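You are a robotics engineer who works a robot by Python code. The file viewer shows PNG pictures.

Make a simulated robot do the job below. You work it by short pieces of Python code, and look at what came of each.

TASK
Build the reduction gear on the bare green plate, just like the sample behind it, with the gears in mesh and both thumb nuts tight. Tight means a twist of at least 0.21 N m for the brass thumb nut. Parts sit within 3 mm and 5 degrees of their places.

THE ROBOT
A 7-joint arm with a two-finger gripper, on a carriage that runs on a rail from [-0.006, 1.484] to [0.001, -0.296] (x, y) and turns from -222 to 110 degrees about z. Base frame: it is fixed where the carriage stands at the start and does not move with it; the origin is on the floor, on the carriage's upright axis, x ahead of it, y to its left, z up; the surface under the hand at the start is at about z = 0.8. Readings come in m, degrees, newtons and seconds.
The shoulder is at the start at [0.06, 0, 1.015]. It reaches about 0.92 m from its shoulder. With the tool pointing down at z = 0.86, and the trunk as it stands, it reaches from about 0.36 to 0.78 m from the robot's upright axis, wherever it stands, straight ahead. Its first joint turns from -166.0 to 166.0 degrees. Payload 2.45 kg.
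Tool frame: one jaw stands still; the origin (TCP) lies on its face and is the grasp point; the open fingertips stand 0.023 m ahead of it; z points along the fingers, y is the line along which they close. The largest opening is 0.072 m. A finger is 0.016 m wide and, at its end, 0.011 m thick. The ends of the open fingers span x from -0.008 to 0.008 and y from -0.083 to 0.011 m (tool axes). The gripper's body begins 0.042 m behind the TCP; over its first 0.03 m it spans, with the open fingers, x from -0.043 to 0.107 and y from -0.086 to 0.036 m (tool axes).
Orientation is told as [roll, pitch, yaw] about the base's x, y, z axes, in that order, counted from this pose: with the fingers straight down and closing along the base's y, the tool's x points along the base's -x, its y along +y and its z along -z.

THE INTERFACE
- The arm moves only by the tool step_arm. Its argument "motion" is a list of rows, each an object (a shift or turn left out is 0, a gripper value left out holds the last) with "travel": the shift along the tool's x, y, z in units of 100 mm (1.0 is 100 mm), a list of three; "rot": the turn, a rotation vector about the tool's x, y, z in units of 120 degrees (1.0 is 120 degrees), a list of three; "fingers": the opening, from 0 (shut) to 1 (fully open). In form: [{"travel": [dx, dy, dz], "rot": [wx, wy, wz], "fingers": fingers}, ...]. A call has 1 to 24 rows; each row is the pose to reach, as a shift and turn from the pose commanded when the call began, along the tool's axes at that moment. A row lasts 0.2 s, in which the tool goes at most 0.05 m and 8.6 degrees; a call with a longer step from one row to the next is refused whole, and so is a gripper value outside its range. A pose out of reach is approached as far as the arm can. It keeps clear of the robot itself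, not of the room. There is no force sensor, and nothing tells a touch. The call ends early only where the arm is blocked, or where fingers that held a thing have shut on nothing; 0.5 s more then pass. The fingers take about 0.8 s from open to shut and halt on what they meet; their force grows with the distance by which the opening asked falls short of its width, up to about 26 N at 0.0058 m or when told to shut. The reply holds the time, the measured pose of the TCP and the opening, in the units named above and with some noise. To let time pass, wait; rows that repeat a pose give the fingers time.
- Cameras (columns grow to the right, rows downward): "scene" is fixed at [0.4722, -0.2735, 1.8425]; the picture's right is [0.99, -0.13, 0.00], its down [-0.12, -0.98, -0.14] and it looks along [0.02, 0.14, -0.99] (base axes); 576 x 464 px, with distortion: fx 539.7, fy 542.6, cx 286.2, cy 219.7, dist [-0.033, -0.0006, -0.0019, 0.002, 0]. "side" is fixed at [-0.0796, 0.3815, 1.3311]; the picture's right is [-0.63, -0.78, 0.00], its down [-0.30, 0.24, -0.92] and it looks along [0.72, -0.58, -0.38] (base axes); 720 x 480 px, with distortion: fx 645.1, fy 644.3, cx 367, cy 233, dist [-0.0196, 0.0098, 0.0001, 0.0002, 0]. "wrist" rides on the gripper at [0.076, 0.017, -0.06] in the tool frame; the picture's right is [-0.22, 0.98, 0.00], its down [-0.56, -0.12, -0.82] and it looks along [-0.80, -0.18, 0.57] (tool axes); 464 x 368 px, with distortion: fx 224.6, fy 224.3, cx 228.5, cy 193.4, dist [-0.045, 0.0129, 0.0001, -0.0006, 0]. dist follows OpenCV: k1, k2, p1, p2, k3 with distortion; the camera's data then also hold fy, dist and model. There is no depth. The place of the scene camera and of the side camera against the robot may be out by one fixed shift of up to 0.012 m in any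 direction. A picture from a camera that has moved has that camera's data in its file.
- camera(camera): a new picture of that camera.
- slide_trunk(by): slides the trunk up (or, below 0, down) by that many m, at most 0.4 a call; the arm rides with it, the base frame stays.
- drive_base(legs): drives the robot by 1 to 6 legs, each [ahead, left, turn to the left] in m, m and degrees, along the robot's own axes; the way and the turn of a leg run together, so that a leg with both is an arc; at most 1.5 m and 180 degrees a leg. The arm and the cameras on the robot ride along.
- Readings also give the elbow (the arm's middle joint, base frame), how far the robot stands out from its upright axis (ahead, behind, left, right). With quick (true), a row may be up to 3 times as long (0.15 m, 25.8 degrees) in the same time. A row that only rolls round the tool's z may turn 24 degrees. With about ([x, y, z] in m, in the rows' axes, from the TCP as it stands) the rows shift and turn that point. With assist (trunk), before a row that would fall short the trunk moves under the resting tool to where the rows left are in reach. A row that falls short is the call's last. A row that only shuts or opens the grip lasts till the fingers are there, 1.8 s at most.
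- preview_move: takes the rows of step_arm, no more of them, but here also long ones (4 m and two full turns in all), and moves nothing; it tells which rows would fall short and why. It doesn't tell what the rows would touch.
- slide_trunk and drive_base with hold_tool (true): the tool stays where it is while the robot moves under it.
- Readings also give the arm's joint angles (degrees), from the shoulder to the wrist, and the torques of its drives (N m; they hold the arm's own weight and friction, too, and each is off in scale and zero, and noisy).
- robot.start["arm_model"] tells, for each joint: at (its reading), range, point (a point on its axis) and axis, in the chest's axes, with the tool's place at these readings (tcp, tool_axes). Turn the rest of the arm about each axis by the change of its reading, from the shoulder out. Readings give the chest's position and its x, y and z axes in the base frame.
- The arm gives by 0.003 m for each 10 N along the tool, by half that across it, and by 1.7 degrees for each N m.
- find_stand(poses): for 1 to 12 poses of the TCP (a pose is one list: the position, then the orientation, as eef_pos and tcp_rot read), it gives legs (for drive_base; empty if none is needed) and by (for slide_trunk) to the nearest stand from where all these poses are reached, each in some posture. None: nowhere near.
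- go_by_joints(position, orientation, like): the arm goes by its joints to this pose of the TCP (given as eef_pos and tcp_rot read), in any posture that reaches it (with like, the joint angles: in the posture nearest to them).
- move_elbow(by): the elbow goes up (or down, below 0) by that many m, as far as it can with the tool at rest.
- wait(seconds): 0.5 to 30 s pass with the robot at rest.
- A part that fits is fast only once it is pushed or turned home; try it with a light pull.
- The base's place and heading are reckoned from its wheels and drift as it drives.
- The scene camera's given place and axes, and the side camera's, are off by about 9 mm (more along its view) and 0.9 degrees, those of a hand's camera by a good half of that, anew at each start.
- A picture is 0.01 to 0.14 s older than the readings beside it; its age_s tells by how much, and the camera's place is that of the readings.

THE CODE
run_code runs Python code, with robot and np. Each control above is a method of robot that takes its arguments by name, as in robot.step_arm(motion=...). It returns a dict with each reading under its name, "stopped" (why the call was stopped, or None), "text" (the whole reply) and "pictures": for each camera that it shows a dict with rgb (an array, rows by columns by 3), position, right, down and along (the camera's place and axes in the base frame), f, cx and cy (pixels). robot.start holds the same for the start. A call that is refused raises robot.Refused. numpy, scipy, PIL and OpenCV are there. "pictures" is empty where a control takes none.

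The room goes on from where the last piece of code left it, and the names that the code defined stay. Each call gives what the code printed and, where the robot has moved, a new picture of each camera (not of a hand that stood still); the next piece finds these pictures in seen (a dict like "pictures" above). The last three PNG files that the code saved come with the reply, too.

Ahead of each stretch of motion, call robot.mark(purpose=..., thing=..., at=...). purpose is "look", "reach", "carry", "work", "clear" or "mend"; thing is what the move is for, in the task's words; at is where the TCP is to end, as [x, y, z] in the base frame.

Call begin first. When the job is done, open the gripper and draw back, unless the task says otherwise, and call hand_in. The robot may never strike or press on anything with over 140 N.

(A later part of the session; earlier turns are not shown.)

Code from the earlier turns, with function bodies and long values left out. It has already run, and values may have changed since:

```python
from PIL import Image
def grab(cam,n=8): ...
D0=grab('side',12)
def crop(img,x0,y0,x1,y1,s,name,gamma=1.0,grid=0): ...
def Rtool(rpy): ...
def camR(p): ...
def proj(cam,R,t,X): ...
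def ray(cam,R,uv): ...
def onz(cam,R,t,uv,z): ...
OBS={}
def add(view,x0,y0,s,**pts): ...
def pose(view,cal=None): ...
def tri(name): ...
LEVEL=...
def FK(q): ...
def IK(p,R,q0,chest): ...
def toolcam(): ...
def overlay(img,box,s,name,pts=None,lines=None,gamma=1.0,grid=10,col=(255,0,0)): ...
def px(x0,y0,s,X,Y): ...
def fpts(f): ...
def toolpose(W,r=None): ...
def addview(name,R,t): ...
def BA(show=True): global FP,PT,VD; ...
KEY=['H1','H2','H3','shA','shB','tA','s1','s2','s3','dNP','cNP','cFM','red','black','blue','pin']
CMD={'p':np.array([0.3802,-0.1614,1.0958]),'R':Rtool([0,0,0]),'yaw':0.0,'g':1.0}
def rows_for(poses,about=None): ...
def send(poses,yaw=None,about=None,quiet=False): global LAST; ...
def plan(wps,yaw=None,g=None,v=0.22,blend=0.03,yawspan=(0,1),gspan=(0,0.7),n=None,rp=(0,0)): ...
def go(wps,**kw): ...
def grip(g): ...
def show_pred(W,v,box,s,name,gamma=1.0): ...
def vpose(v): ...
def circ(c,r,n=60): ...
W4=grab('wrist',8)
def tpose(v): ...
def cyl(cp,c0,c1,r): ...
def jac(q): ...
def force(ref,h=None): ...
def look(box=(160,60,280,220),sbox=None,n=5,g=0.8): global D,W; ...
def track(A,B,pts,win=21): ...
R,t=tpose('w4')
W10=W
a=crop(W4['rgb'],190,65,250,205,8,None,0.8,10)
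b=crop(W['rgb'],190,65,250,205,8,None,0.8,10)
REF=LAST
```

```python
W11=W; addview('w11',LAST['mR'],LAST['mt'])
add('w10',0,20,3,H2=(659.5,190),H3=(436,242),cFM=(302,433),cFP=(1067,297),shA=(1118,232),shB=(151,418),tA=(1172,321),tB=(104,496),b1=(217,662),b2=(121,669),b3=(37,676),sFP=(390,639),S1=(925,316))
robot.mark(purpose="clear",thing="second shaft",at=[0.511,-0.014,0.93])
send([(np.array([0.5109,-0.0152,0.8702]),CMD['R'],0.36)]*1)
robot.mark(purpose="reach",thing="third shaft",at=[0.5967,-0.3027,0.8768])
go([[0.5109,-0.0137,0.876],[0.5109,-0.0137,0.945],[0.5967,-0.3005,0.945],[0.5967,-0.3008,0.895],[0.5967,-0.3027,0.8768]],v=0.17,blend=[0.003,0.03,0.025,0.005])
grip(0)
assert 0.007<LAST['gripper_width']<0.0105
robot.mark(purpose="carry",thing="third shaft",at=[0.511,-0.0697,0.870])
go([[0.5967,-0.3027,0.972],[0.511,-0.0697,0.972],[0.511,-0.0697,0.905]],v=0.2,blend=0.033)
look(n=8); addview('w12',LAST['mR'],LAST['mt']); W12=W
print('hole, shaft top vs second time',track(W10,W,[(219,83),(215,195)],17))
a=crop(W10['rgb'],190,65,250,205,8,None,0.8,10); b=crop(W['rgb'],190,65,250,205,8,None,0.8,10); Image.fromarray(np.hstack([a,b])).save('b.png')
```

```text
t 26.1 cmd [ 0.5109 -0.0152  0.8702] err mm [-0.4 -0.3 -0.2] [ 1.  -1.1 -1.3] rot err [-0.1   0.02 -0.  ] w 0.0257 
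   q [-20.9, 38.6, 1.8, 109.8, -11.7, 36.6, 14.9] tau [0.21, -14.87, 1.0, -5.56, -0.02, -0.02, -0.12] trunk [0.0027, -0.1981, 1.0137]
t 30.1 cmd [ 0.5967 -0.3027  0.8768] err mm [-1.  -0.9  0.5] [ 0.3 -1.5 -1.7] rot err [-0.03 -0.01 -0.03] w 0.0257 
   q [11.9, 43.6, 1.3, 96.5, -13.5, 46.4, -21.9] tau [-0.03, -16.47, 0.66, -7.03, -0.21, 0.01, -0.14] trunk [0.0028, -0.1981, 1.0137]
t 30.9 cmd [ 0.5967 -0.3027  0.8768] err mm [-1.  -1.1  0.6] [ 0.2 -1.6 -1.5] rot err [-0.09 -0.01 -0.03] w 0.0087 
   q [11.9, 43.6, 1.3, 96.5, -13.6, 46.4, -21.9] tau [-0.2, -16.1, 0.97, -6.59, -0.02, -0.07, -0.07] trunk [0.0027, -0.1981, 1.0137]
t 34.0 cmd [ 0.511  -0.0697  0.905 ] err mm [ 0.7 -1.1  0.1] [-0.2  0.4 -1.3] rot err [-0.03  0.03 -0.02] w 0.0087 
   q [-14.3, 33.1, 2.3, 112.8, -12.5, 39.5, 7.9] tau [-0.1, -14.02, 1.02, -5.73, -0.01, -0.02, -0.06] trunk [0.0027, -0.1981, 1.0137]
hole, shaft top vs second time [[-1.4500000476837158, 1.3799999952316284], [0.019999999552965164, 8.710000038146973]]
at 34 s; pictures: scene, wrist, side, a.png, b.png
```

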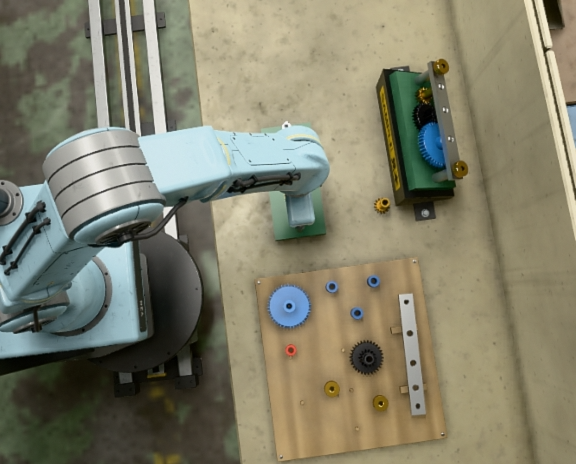

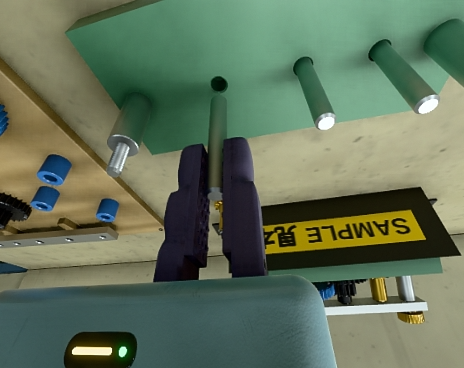

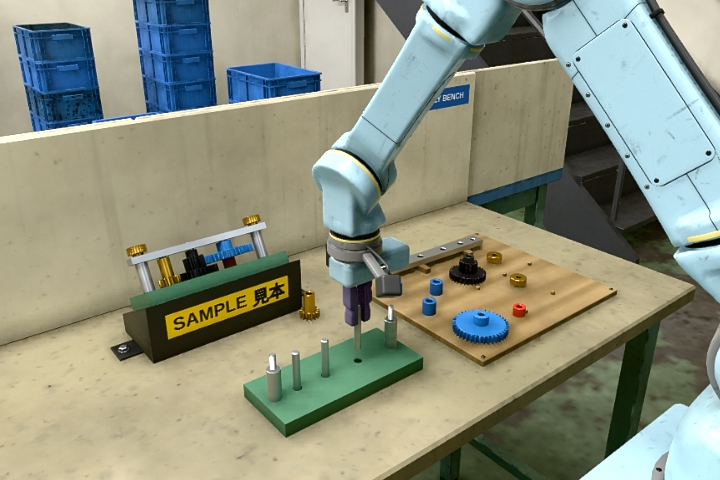

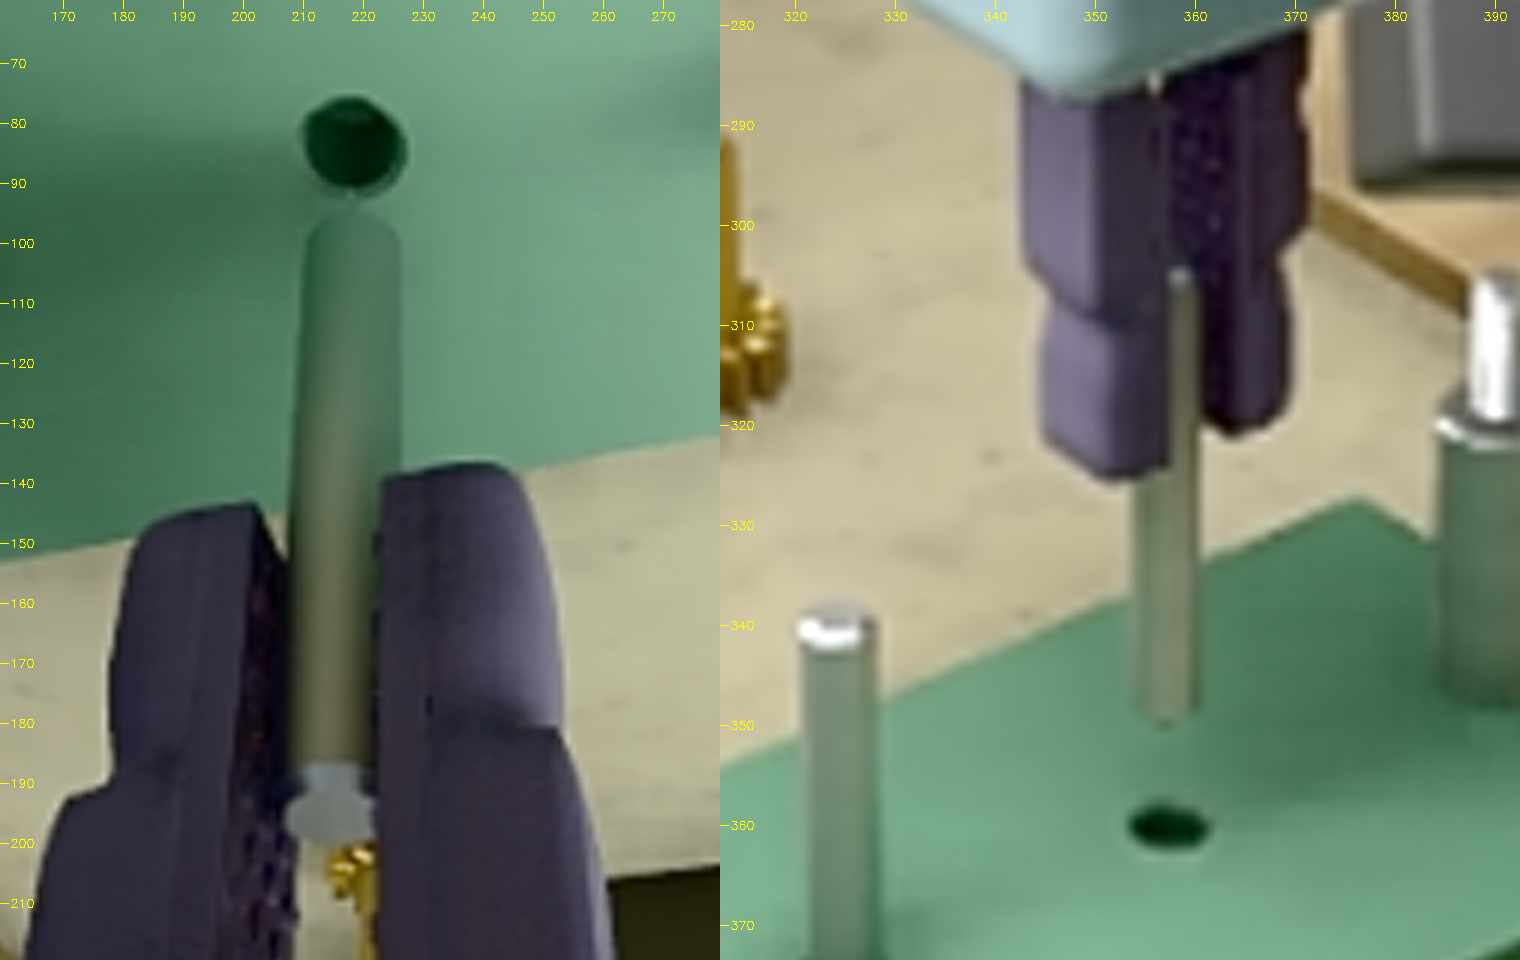

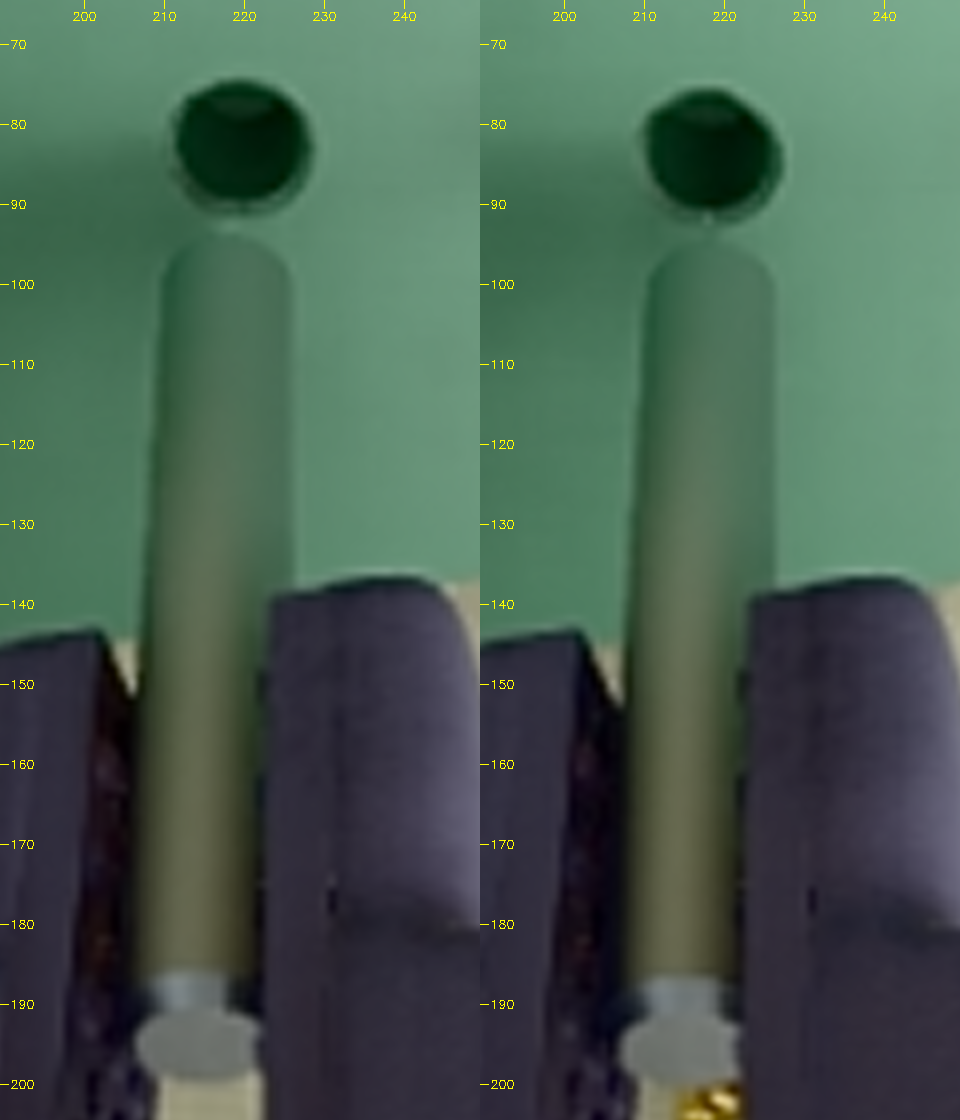

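```python
REF=LAST
go([[0.5108,-0.0702,0.893],[0.5108,-0.0702,0.8675]],v=0.035,blend=0.004); force(REF); look()
W13=W; addview('w13',LAST['mR'],LAST['mt'])
show_pred(W12,'w12',(0,20,464,260),3,'b.png')
# sizes of the parts still on the tray
sp=pose('side'); L=[]
def Z(p,z): return np.array([p[0],p[1],z])
zt=0.8085
L+=cyl(sp,PT['red'],Z(PT['red'],zt),.010)
L+=cyl(sp,PT['blue'],Z(PT['blue'],zt+.012),.011)+cyl(sp,Z(PT['blue'],zt+.012),Z(PT['blue'],zt+.002),.042)
L+=cyl(sp,PT['black'],Z(PT['black'],.840),.009)+cyl(sp,Z(PT['black'],zt+.012),Z(PT['black'],zt+.002),.034)
for n in('nut1','nut2'): L+=cyl(sp,PT[n],PT[n]-[0,0,.011],.014)
overlay(D0['rgb'],(440,240,540,350),10,'c.png',lines=L,gamma=0.7)
```

```text
t 35.7 cmd [ 0.5108 -0.0702  0.8675] err mm [-0.4 -1.   4.7] [-1.  -0.2  3.3] rot err [-0.09 -0.17 -0.05] w 0.0087 
   q [-14.4, 36.9, 2.0, 113.6, -11.3, 34.1, 9.6] tau [-0.05, -10.45, 0.58, -4.22, -0.15, -0.48, -0.06] trunk [0.0007, -0.1983, 1.0149]
   F on tool [-2.   0.2  9. ] dtau [ 0.05  3.57 -0.44  1.51 -0.14 -0.46  0.  ]
{'H1': [1139.0, 88.0], 'H2': [909.0, 137.0], 'H3': [653.0, 192.0], 'b1': [307.0, 652.0], 'b2': [205.0, 660.0], 'b3': [116.0, 666.0], 'b4': [47.0, 672.0], 'cFM': [454.0, 405.0], 'cFP': [1293.0, 260.0], 'cNM': [187.0, 33.0], 'mBox2': [1384.0, 708.0], 'pin': [678.0, 624.0], 's1': [70.0, 612.0], 's2': [274.0, 707.0], 's3': [57.0, 679.0], 'sFM': [11.0, 678.0], 'sFP': [480.0, 629.0], 'shB': [366.0, 374.0], 'tB': [334.0, 458.0]}
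at 36 s; pictures: scene, wrist, side, a.png, b.png, c.png
```

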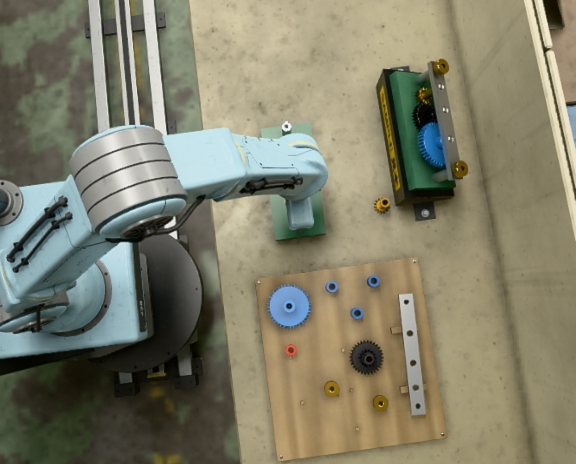

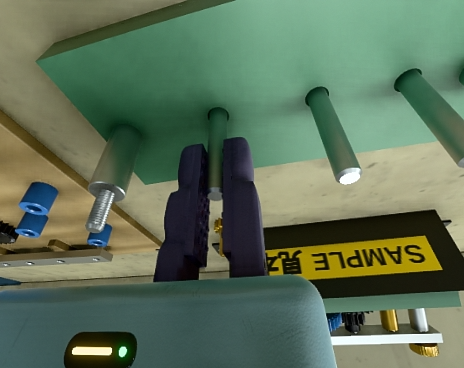

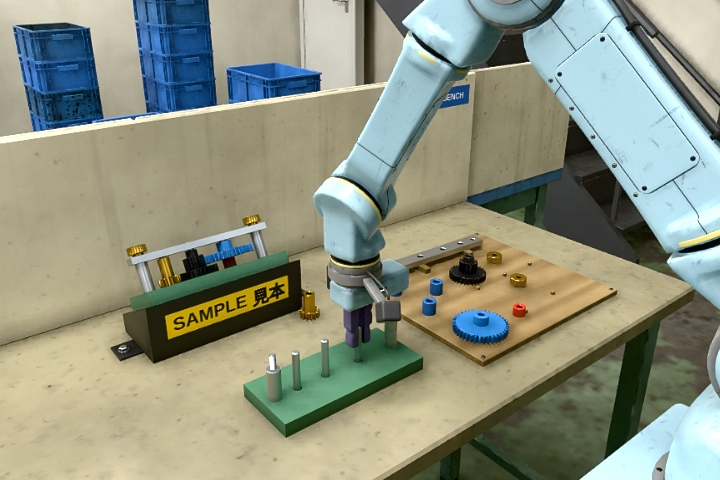

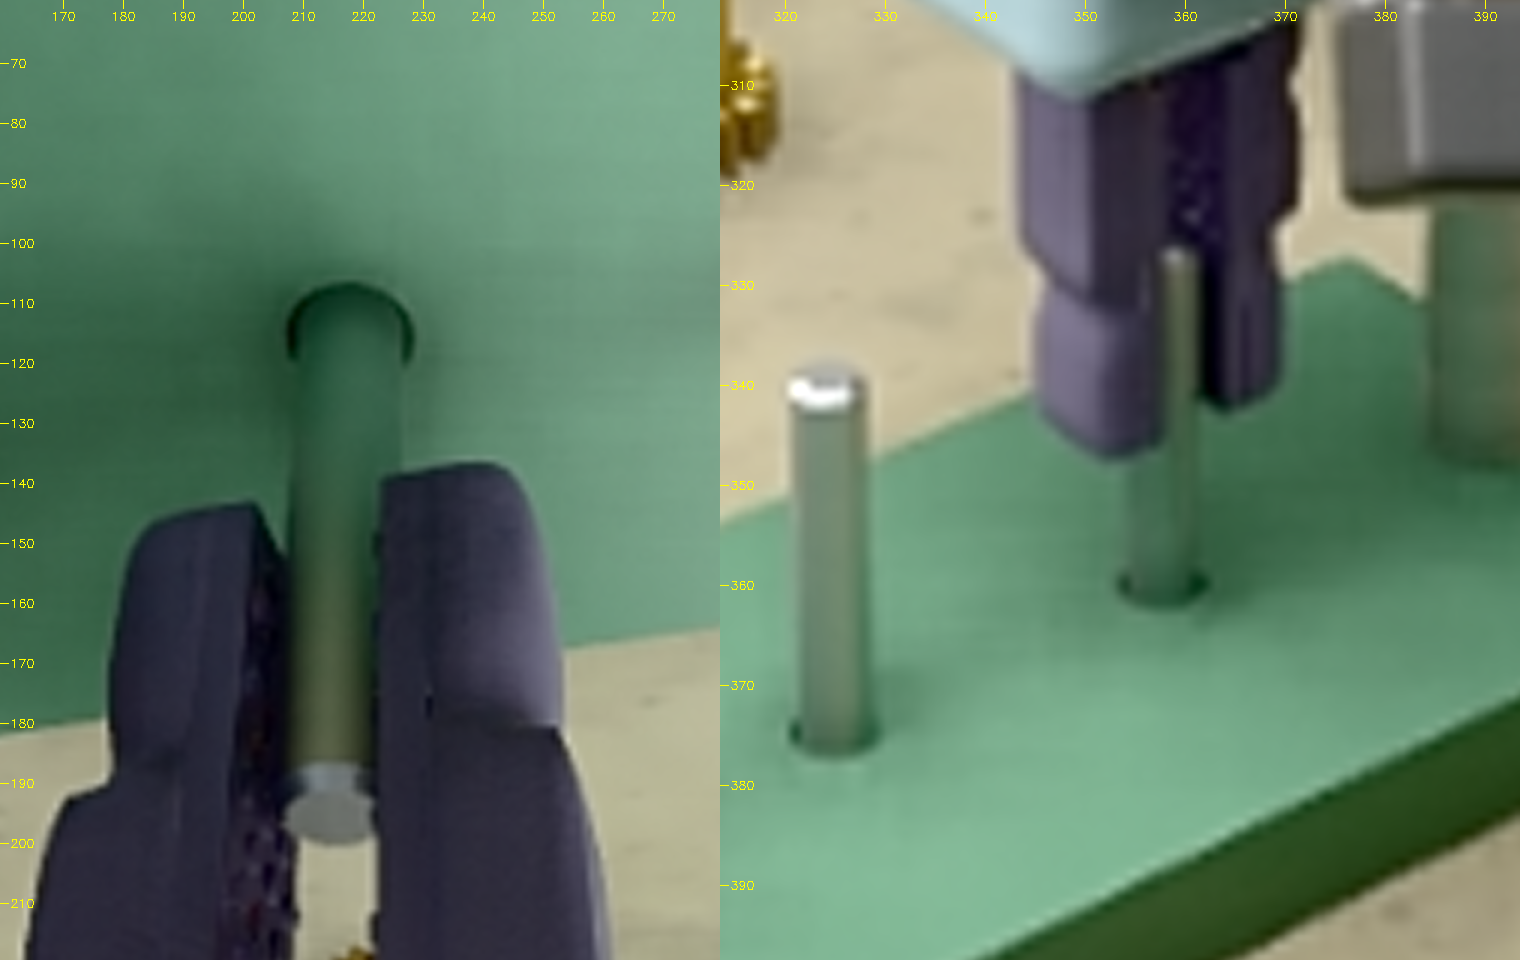

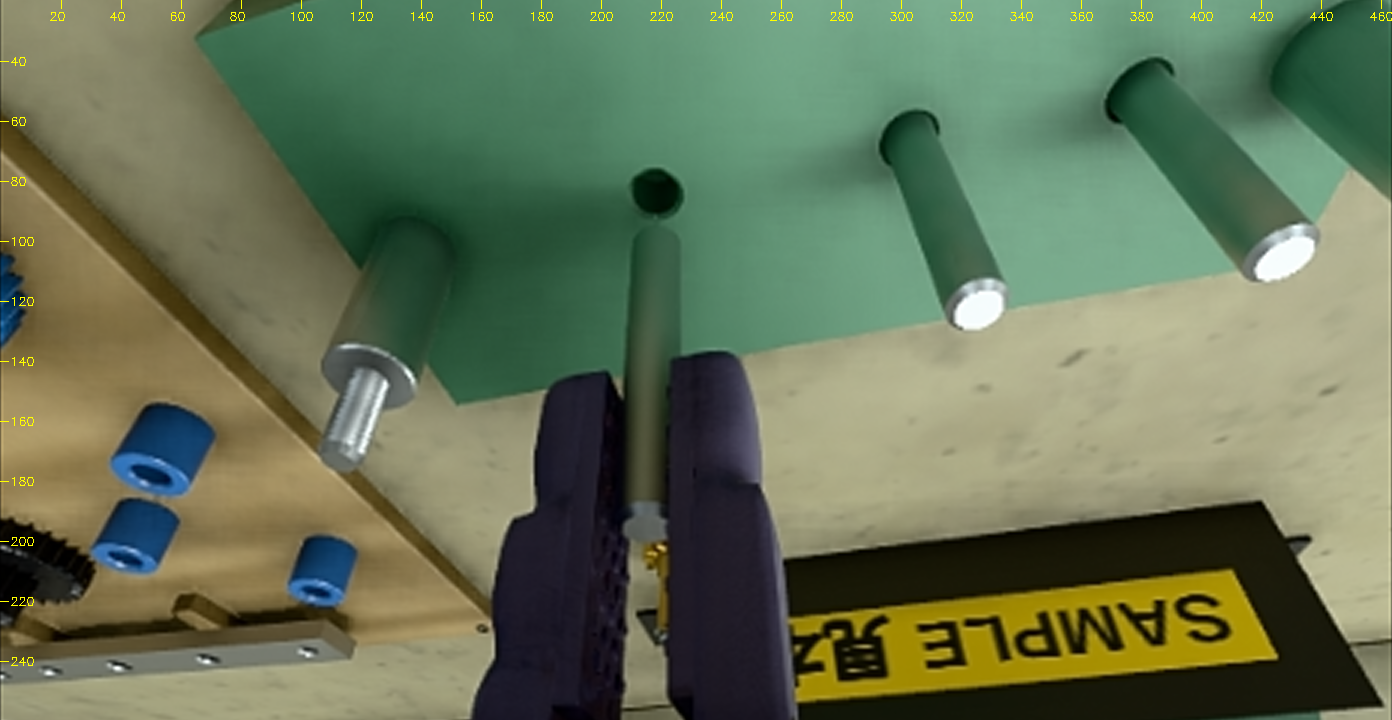

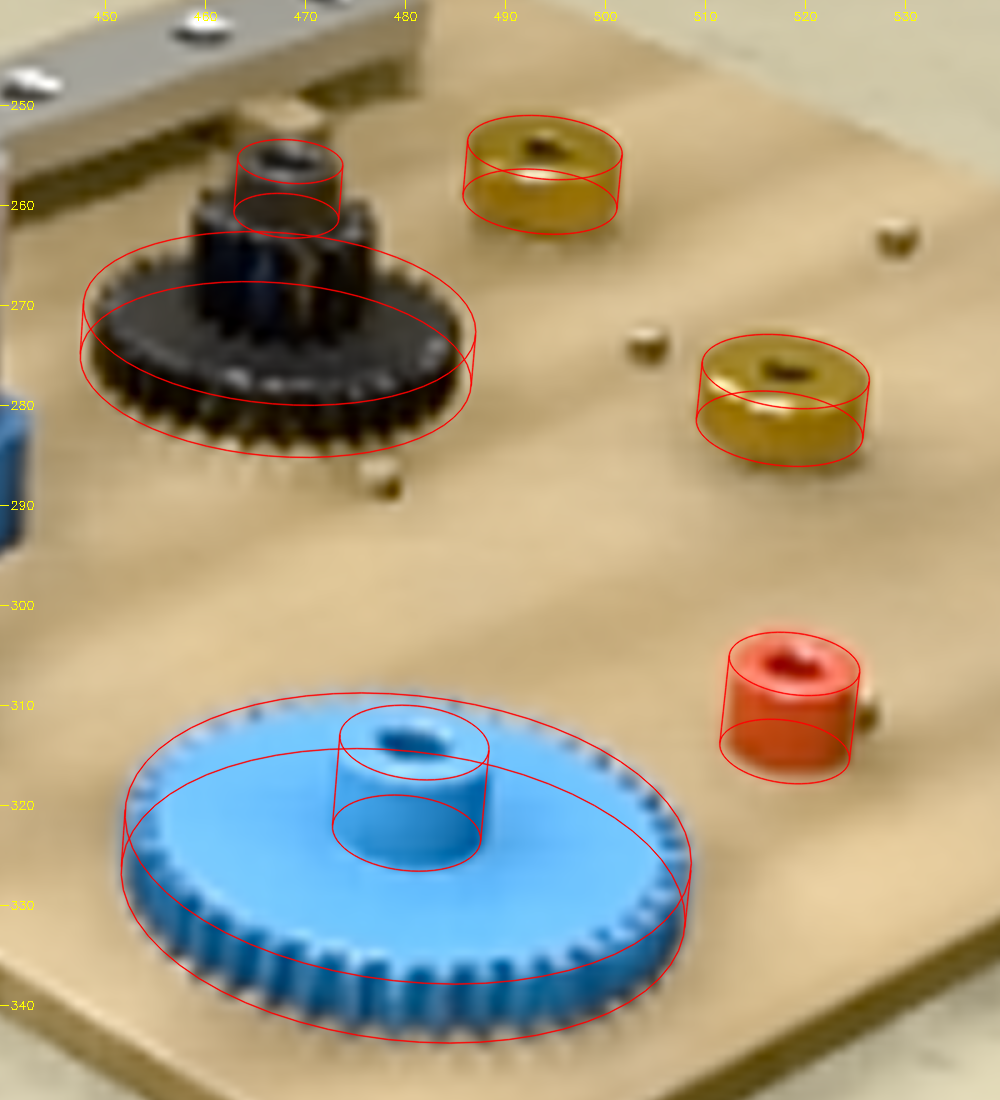

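```python
add('w12',0,20,3,H3=(656,193.5),cFM=(456,405),cNM=(194,36),shB=(370,375),tB=(340,458),b1=(308,652),b2=(207,659),b3=(118,666),b4=(50,671),sFP=(482,628),S1=(1283,258),S2=(978,310))
robot.mark(purpose="clear",thing="third shaft",at=[0.511,-0.069,0.93])
send([(np.array([0.5108,-0.0702,0.8702]),CMD['R'],0.36)])
robot.mark(purpose="reach",thing="red spacer",at=[0.4642,-0.3495,0.839])
go([[0.5108,-0.0687,0.876],[0.5108,-0.0687,0.94],[0.4642,-0.346,0.93],[0.4642,-0.346,0.864]],v=0.2,blend=[0.003,0.03,0.04],g=0.48,gspan=(0.3,1))
look((140,70,280,210),n=8); W14=W; addview('w14',LAST['mR'],LAST['mt']); S14=grab('scene',8); D14=D
show_pred(W14,'w14',(0,20,464,260),3,'b.png')
```

```text
t 36.6 cmd [ 0.5108 -0.0702  0.8702] err mm [-0.7 -0.5 -0.3] [-0.1 -0.8 -1.7] rot err [-0.09 -0.1  -0.06] w 0.0255 
   q [-14.5, 37.0, 1.9, 113.7, -11.3, 33.9, 9.7] tau [0.05, -14.24, 0.98, -5.02, 0.02, -0.06, -0.06] trunk [0.0012, -0.1982, 1.0147]
t 40.0 cmd [ 0.4642 -0.346   0.864 ] err mm [ 0.1 -0.8  0.1] [ 0.7 -2.2 -0.7] rot err [-0.1   0.14 -0.12] w 0.0345 
   q [22.1, 34.8, 2.6, 121.2, -10.9, 27.9, -23.5] tau [0.15, -13.2, 0.56, -4.61, 0.09, -0.21, -0.04] trunk [0.0022, -0.1987, 1.0148]
{'blue': [1105.0, 337.0], 'nut1': [415.0, 568.0], 'nut2': [449.0, 685.0], 'p1': [668.0, 565.0], 'p2': [457.0, 597.0], 'p3': [215.0, 412.0], 'p4': [282.0, 617.0], 'red': [611.0, 338.0], 'sFP': [1055.0, 692.0]}
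at 40 s; pictures: scene, wrist, side, a.png, b.png
```

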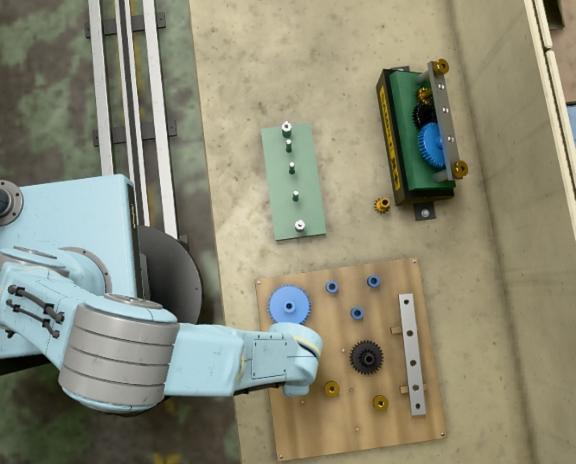

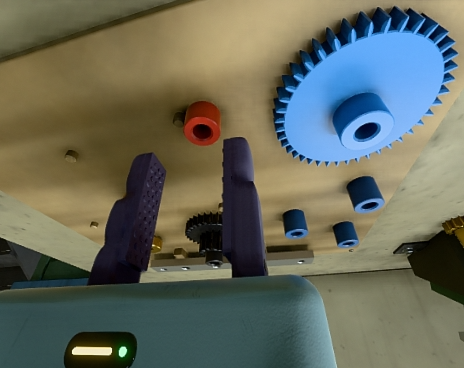

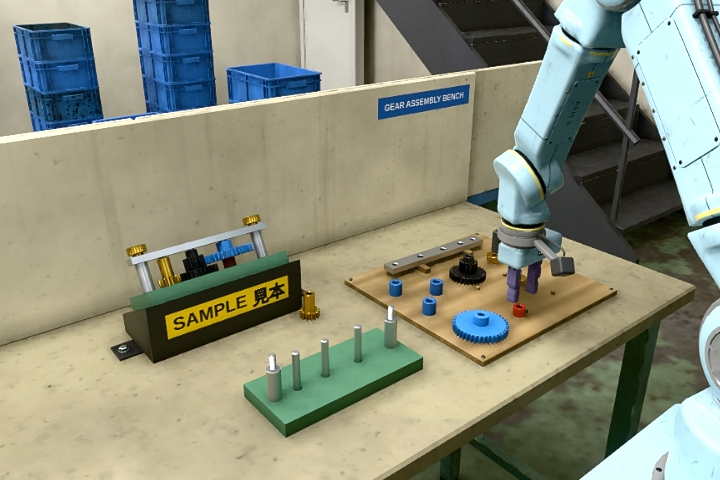

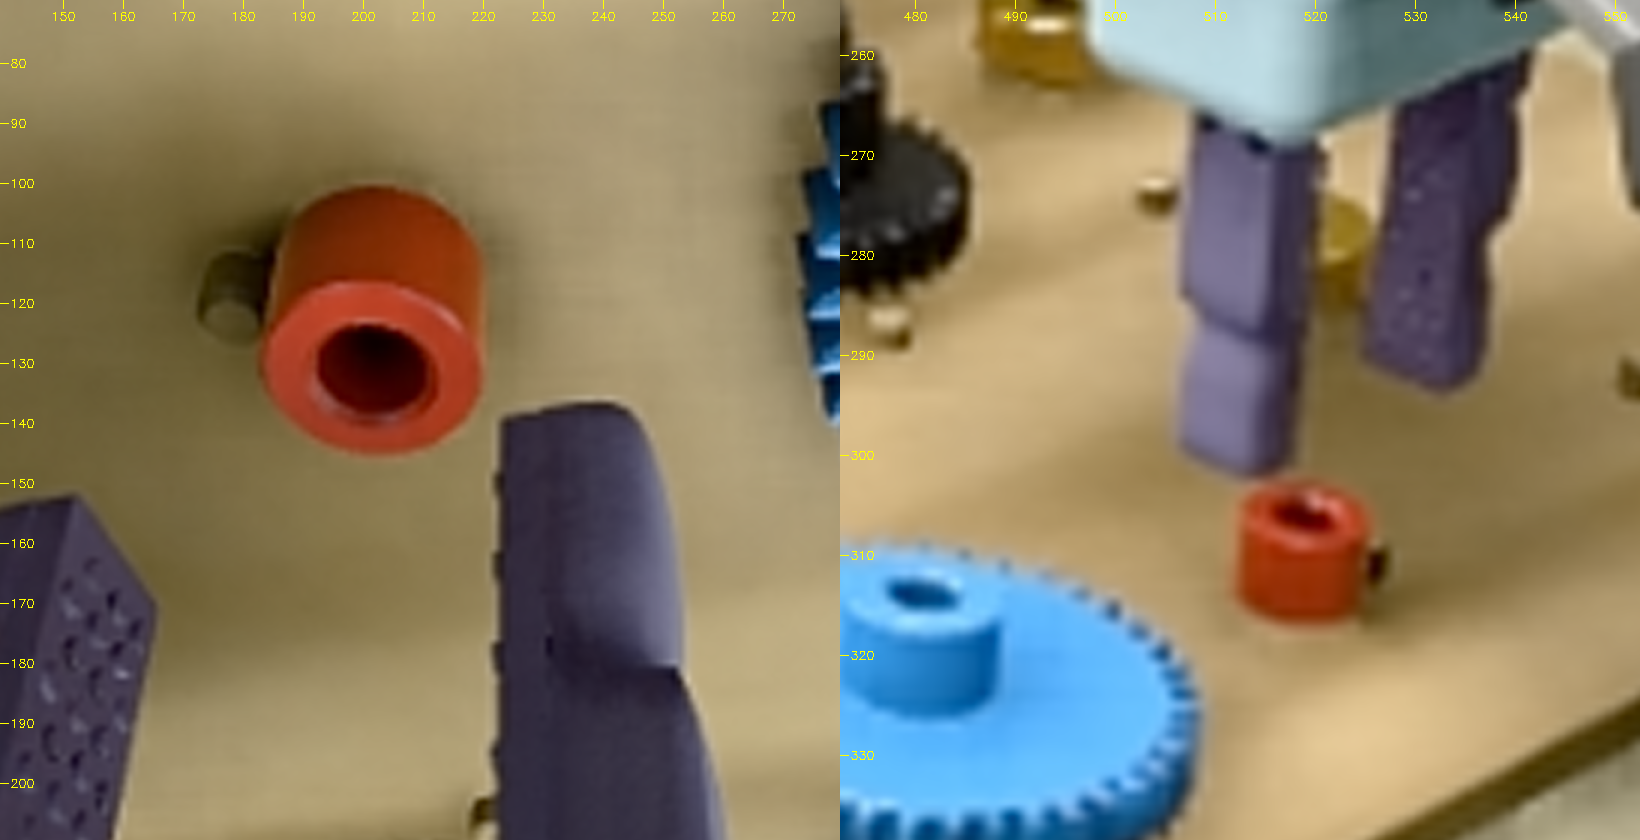

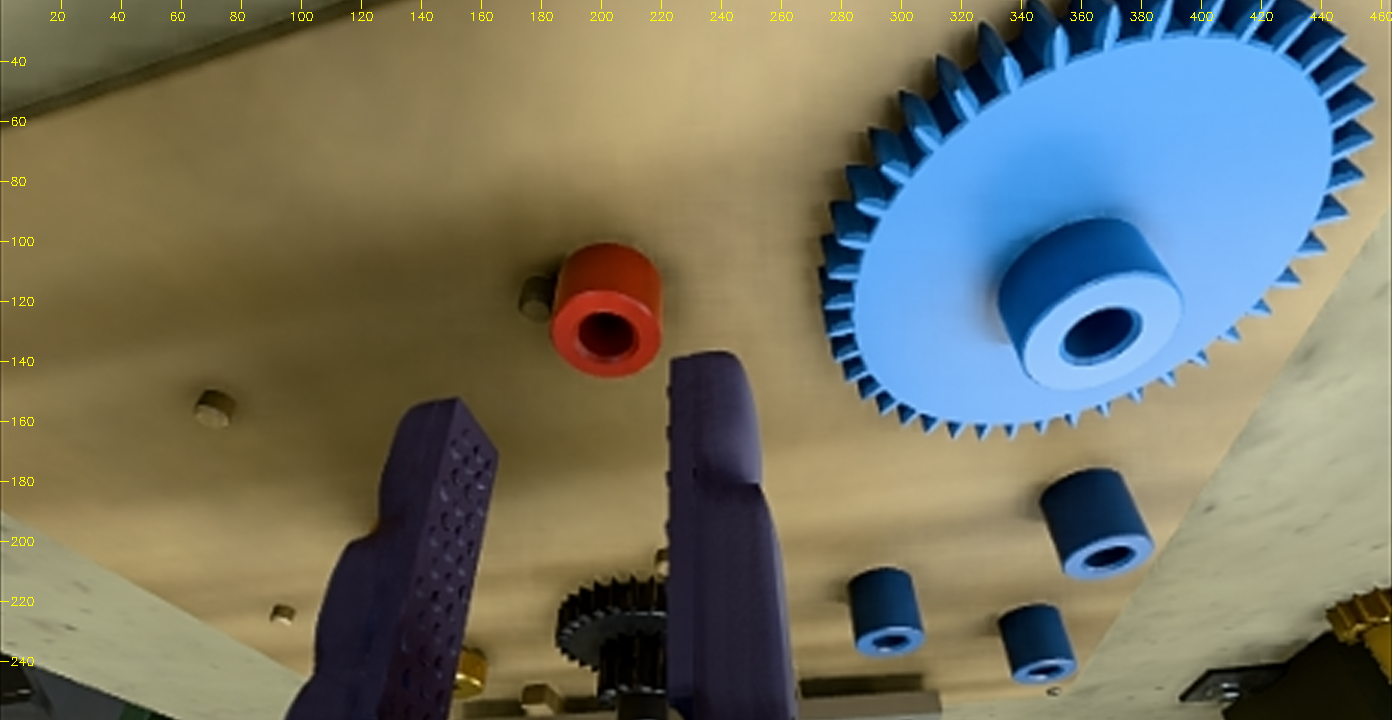

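```python
add('w14',0,20,3,blue=(1100,337),p3=(211,414),p4=(281,617),sFP=(1054,691)); add('w14',140,70,6,red=(372,372))
BA(KEY+['shB','tB','S1','S2','p3'])
R,t=tpose('w14'); print('red-t',PT['red']-t,'blue-t',PT['blue']-t,'t-cmd',t-CMD['p'])
for v,k in(('w4','H1'),('w10','H2'),('w12','H3')): print(v,PT[k]-tpose(v)[1],tpose(v)[1])
cp=vpose('w14'); L=cyl(cp,PT['red'],Z(PT['red'],.8095),.010)+cyl(cp,PT['blue'],Z(PT['blue'],.8205),.011)+[proj(*cp,circ(Z(PT['blue'],.8205),.0372))]
overlay(W14['rgb'],(160,0,464,180),5,'a.png',lines=L,col=(255,255,0))
crop(S14['rgb'],270,110,320,245,9,'b.png',grid=10)
```

```text
fingers [[0.2, 0.1], [-0.4, -0.3], [-0.2, -0.1], [-0.1, 0.3], [0.3, -0.7], [0.1, 0.5]] [[0.3, -0.2], [-0.2, 0.4], [-0.1, -0.2]] [ 0.0076  0.0229  0.0005  0.0078 -0.0309]
scene rms 0.18 {'mPl2': [-0.2, 0.6]} 
side rms 0.18 {} 
w0 rms 0.28 {'cFM': [-0.6, 0.1], 'tB': [-0.3, 0.9]} [ 0.      0.0002  0.0009 -0.0005  0.0001 -0.    ]
w1 rms 0.21 {} [ 0.      0.0004 -0.0002 -0.0002  0.0007 -0.0001]
w2 rms 0.18 {} [ 0.0001 -0.0001  0.0007  0.0001 -0.      0.0011]
w3 rms 0.18 {} [ 0.0006 -0.0001 -0.0001  0.0006 -0.0007  0.0003]
w4 rms 0.15 {} [-0.     -0.0001 -0.0006  0.     -0.0001  0.0005]
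w9 rms 0.16 {} [-0.0004 -0.0003 -0.0004 -0.0005 -0.0005 -0.0017]
w10 rms 0.13 {} [0.     0.0002 0.0001 0.0002 0.0004 0.0005]
w12 rms 0.1 {} [-0.0005 -0.0004  0.0002 -0.0004 -0.0002 -0.0002]
w14 rms 0.1 {} [ 0.0002  0.0004 -0.0001  0.0004 -0.0002 -0.0004]
{'scene': array([ 0.002 , -0.0117, -0.0138,  0.0023, -0.0056,  0.0044]), 'wrist': array([ 0.0011, -0.0036,  0.0015, -0.0112, -0.0011,  0.0056]), 'side': array([-0.0042,  0.0048,  0.0086, -0.01  ,  0.0016, -0.0048])} [0.0003 0.0004 0.0008 0.0011 0.0011 0.0009]
H1 [0.5106 0.0225 0.8185] [0.0007 0.0005 0.0007]
H2 [ 0.5109 -0.0218  0.8185] [0.0006 0.0005 0.0007]
H3 [ 0.5111 -0.0761  0.8186] [0.0006 0.0005 0.0007]
S1 [0.5113 0.023  0.8729] [0.0008 0.0005 0.0009]
black [ 0.6036 -0.3932  0.8503] [0.0007 0.0007 0.0008]
blue [ 0.4718 -0.2796  0.8359] [0.0006 0.0005 0.0008]
cFM [ 0.5614 -0.1513  0.8188] [0.0006 0.0005 0.0007]
cNP [0.4609 0.072  0.8186] [0.0007 0.0005 0.0007]
dNP [0.4608 0.0721 0.7997] [0.0007 0.0005 0.0008]
p3 [ 0.4727 -0.4604  0.8129] [0.0007 0.0007 0.0008]
pin [ 0.6782 -0.11    0.8407] [0.0007 0.0005 0.0007]
red [ 0.4642 -0.3608  0.8235] [0.0007 0.0005 0.0008]
s1 [ 0.5568 -0.2543  0.8787] [0.0007 0.0005 0.0008]
s2 [ 0.6367 -0.2541  0.8787] [0.0007 0.0005 0.0008]
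s3 [ 0.5969 -0.3092  0.8786] [0.0006 0.0005 0.0008]
shA [0.5103 0.0557 0.8618] [0.0007 0.0005 0.0007]
shB [ 0.5111 -0.1341  0.8617] [0.0006 0.0005 0.0007]
tA [0.5105 0.0556 0.8834] [0.0007 0.0005 0.0007]
tB [ 0.5111 -0.134   0.883 ] [0.0006 0.0005 0.0007]
red-t [-0.0005 -0.0138 -0.04  ] blue-t [ 0.0071  0.0675 -0.0277] t-cmd [ 0.0006 -0.0011 -0.0004]
w4 [ 0.0008 -0.0041 -0.0856] [0.5098 0.0266 0.9041]
w10 [-0.0007 -0.0044 -0.0855] [ 0.5116 -0.0174  0.904 ]
w12 [ 0.0004 -0.0057 -0.0861] [ 0.5107 -0.0704  0.9047]
at 40 s; pictures: a.png, b.png
```

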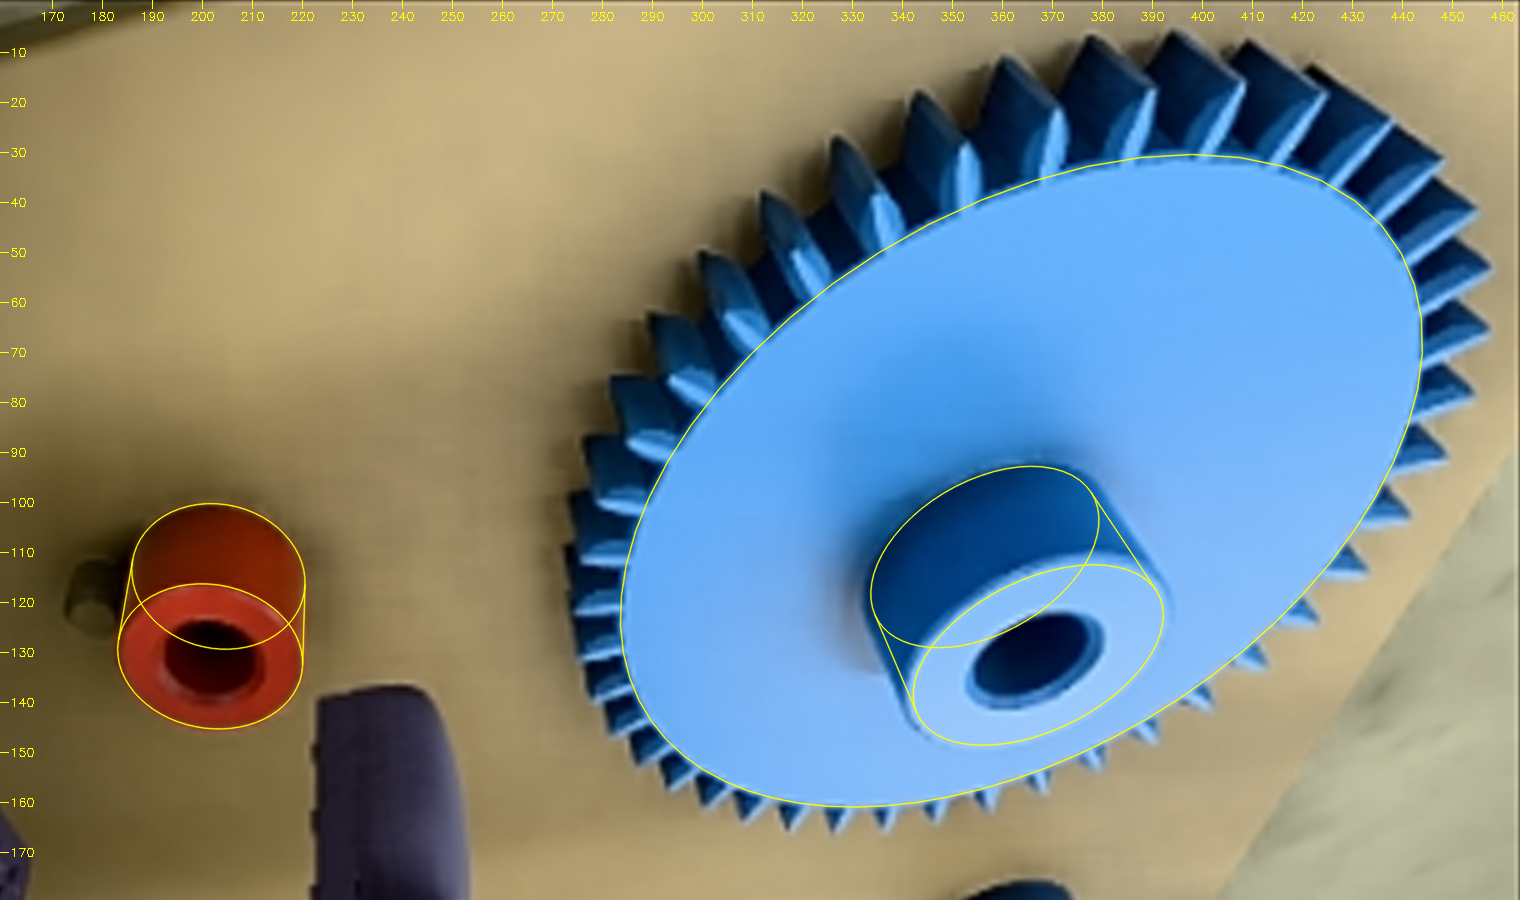

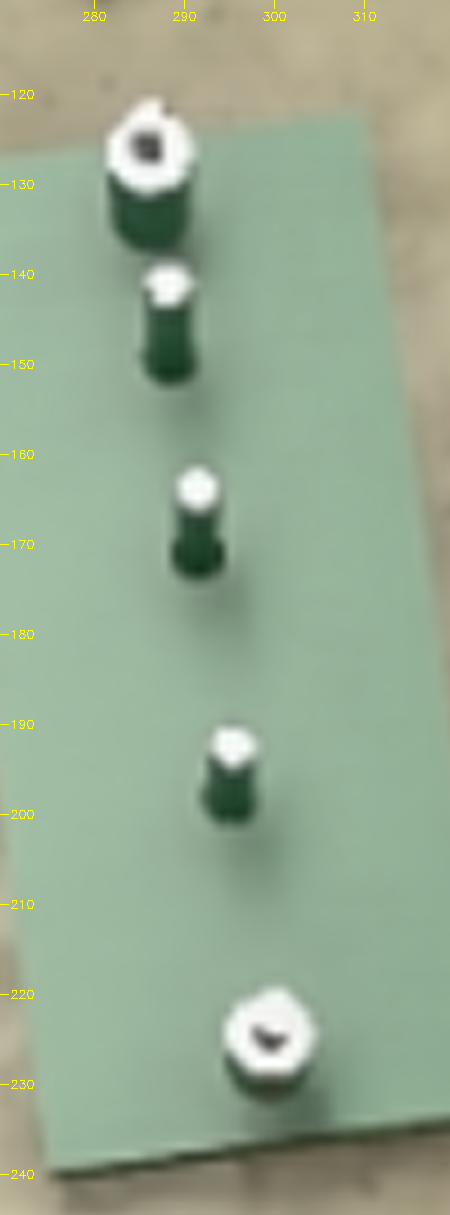

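```python
add('scene',270,110,9,S1=(168,283),S2=(197,488),S3=(233,746))
go([[0.4637,-0.3482,0.851],[0.4637,-0.3495,0.8385]],v=0.06,blend=0.006)
grip(0); assert 0.016<LAST['gripper_width']<0.021
W15=grab('wrist',5)
robot.mark(purpose="carry",thing="red spacer",at=[0.511,-0.0655,0.847])
go([[0.4637,-0.3495,0.935],[0.511,-0.0653,0.94],[0.511,-0.0653,0.922]],v=0.2,blend=[0.045,0.01])
look((150,70,270,200),n=8); W16=W; addview('w16',LAST['mR'],LAST['mt'])
show_pred(W16,'w16',(0,0,464,260),3,'b.png')
print(onz(*pose('scene'),OBS[('scene','S3')],.8729),onz(*pose('scene'),OBS[('scene','S2')],.8729),onz(*pose('scene'),OBS[('scene','S1')],.8729))
```

```text
t 41.3 cmd [ 0.4637 -0.3495  0.8385] err mm [-0.7 -1.  -0.1] [ 0.4 -0.7  0.7] rot err [-0.07  0.06 -0.1 ] w 0.0345 
   q [22.3, 38.2, 2.2, 121.3, -10.2, 23.8, -22.6] tau [-0.2, -13.67, 0.85, -3.96, -0.04, -0.18, -0.05] trunk [0.0021, -0.1986, 1.0148]
t 42.0 cmd [ 0.4637 -0.3495  0.8385] err mm [-0.1 -2.1  0.8] [ 0.  -0.7  0.4] rot err [-0.22  0.06 -0.16] w 0.0189 
   q [22.2, 38.0, 2.1, 121.4, -10.3, 23.9, -22.5] tau [-0.14, -12.68, 0.97, -3.85, 0.05, 0.0, -0.1] trunk [0.0021, -0.1987, 1.0149]
t 45.2 cmd [ 0.511  -0.0653  0.922 ] err mm [ 0.8 -1.4  0.4] [ 0.2 -0.  -0.5] rot err [-0.07  0.08 -0.12] w 0.0189 
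   q [-13.8, 31.6, 3.7, 111.6, -14.4, 42.9, 8.5] tau [0.01, -13.45, 1.0, -6.36, -0.09, -0.01, -0.06] trunk [0.0022, -0.1987, 1.0148]
{'H1': [1086.0, 114.0], 'H2': [874.0, 161.0], 'H3': [639.0, 215.0], 'S1': [1203.0, 256.0], 'b1': [312.0, 681.0], 'b2': [213.0, 689.0], 'b3': [127.0, 696.0], 'b4': [60.0, 702.0], 'b5': [12.0, 706.0], 'cFM': [454.0, 426.0], 'cFP': [1242.0, 281.0], 'cNM': [210.0, 64.0], 'dNM': [245.0, 32.0], 'mBox': [677.0, 777.0], 'mBox2': [1345.0, 721.0], 'mPl2': [1291.0, 773.0], 'pin': [670.0, 647.0], 's1': [91.0, 619.0], 's2': [281.0, 723.0], 's3': [75.0, 693.0], 'sFM': [24.0, 712.0], 'sFP': [480.0, 660.0], 'shA': [1390.0, 174.0], 'shB': [372.0, 380.0], 'tB': [344.0, 451.0]}
[[ 0.511  -0.0757  0.8729]] [[ 0.5107 -0.0209  0.8729]] [[0.5103 0.0233 0.8729]]
at 45 s; pictures: scene, wrist, side, a.png, b.png
```

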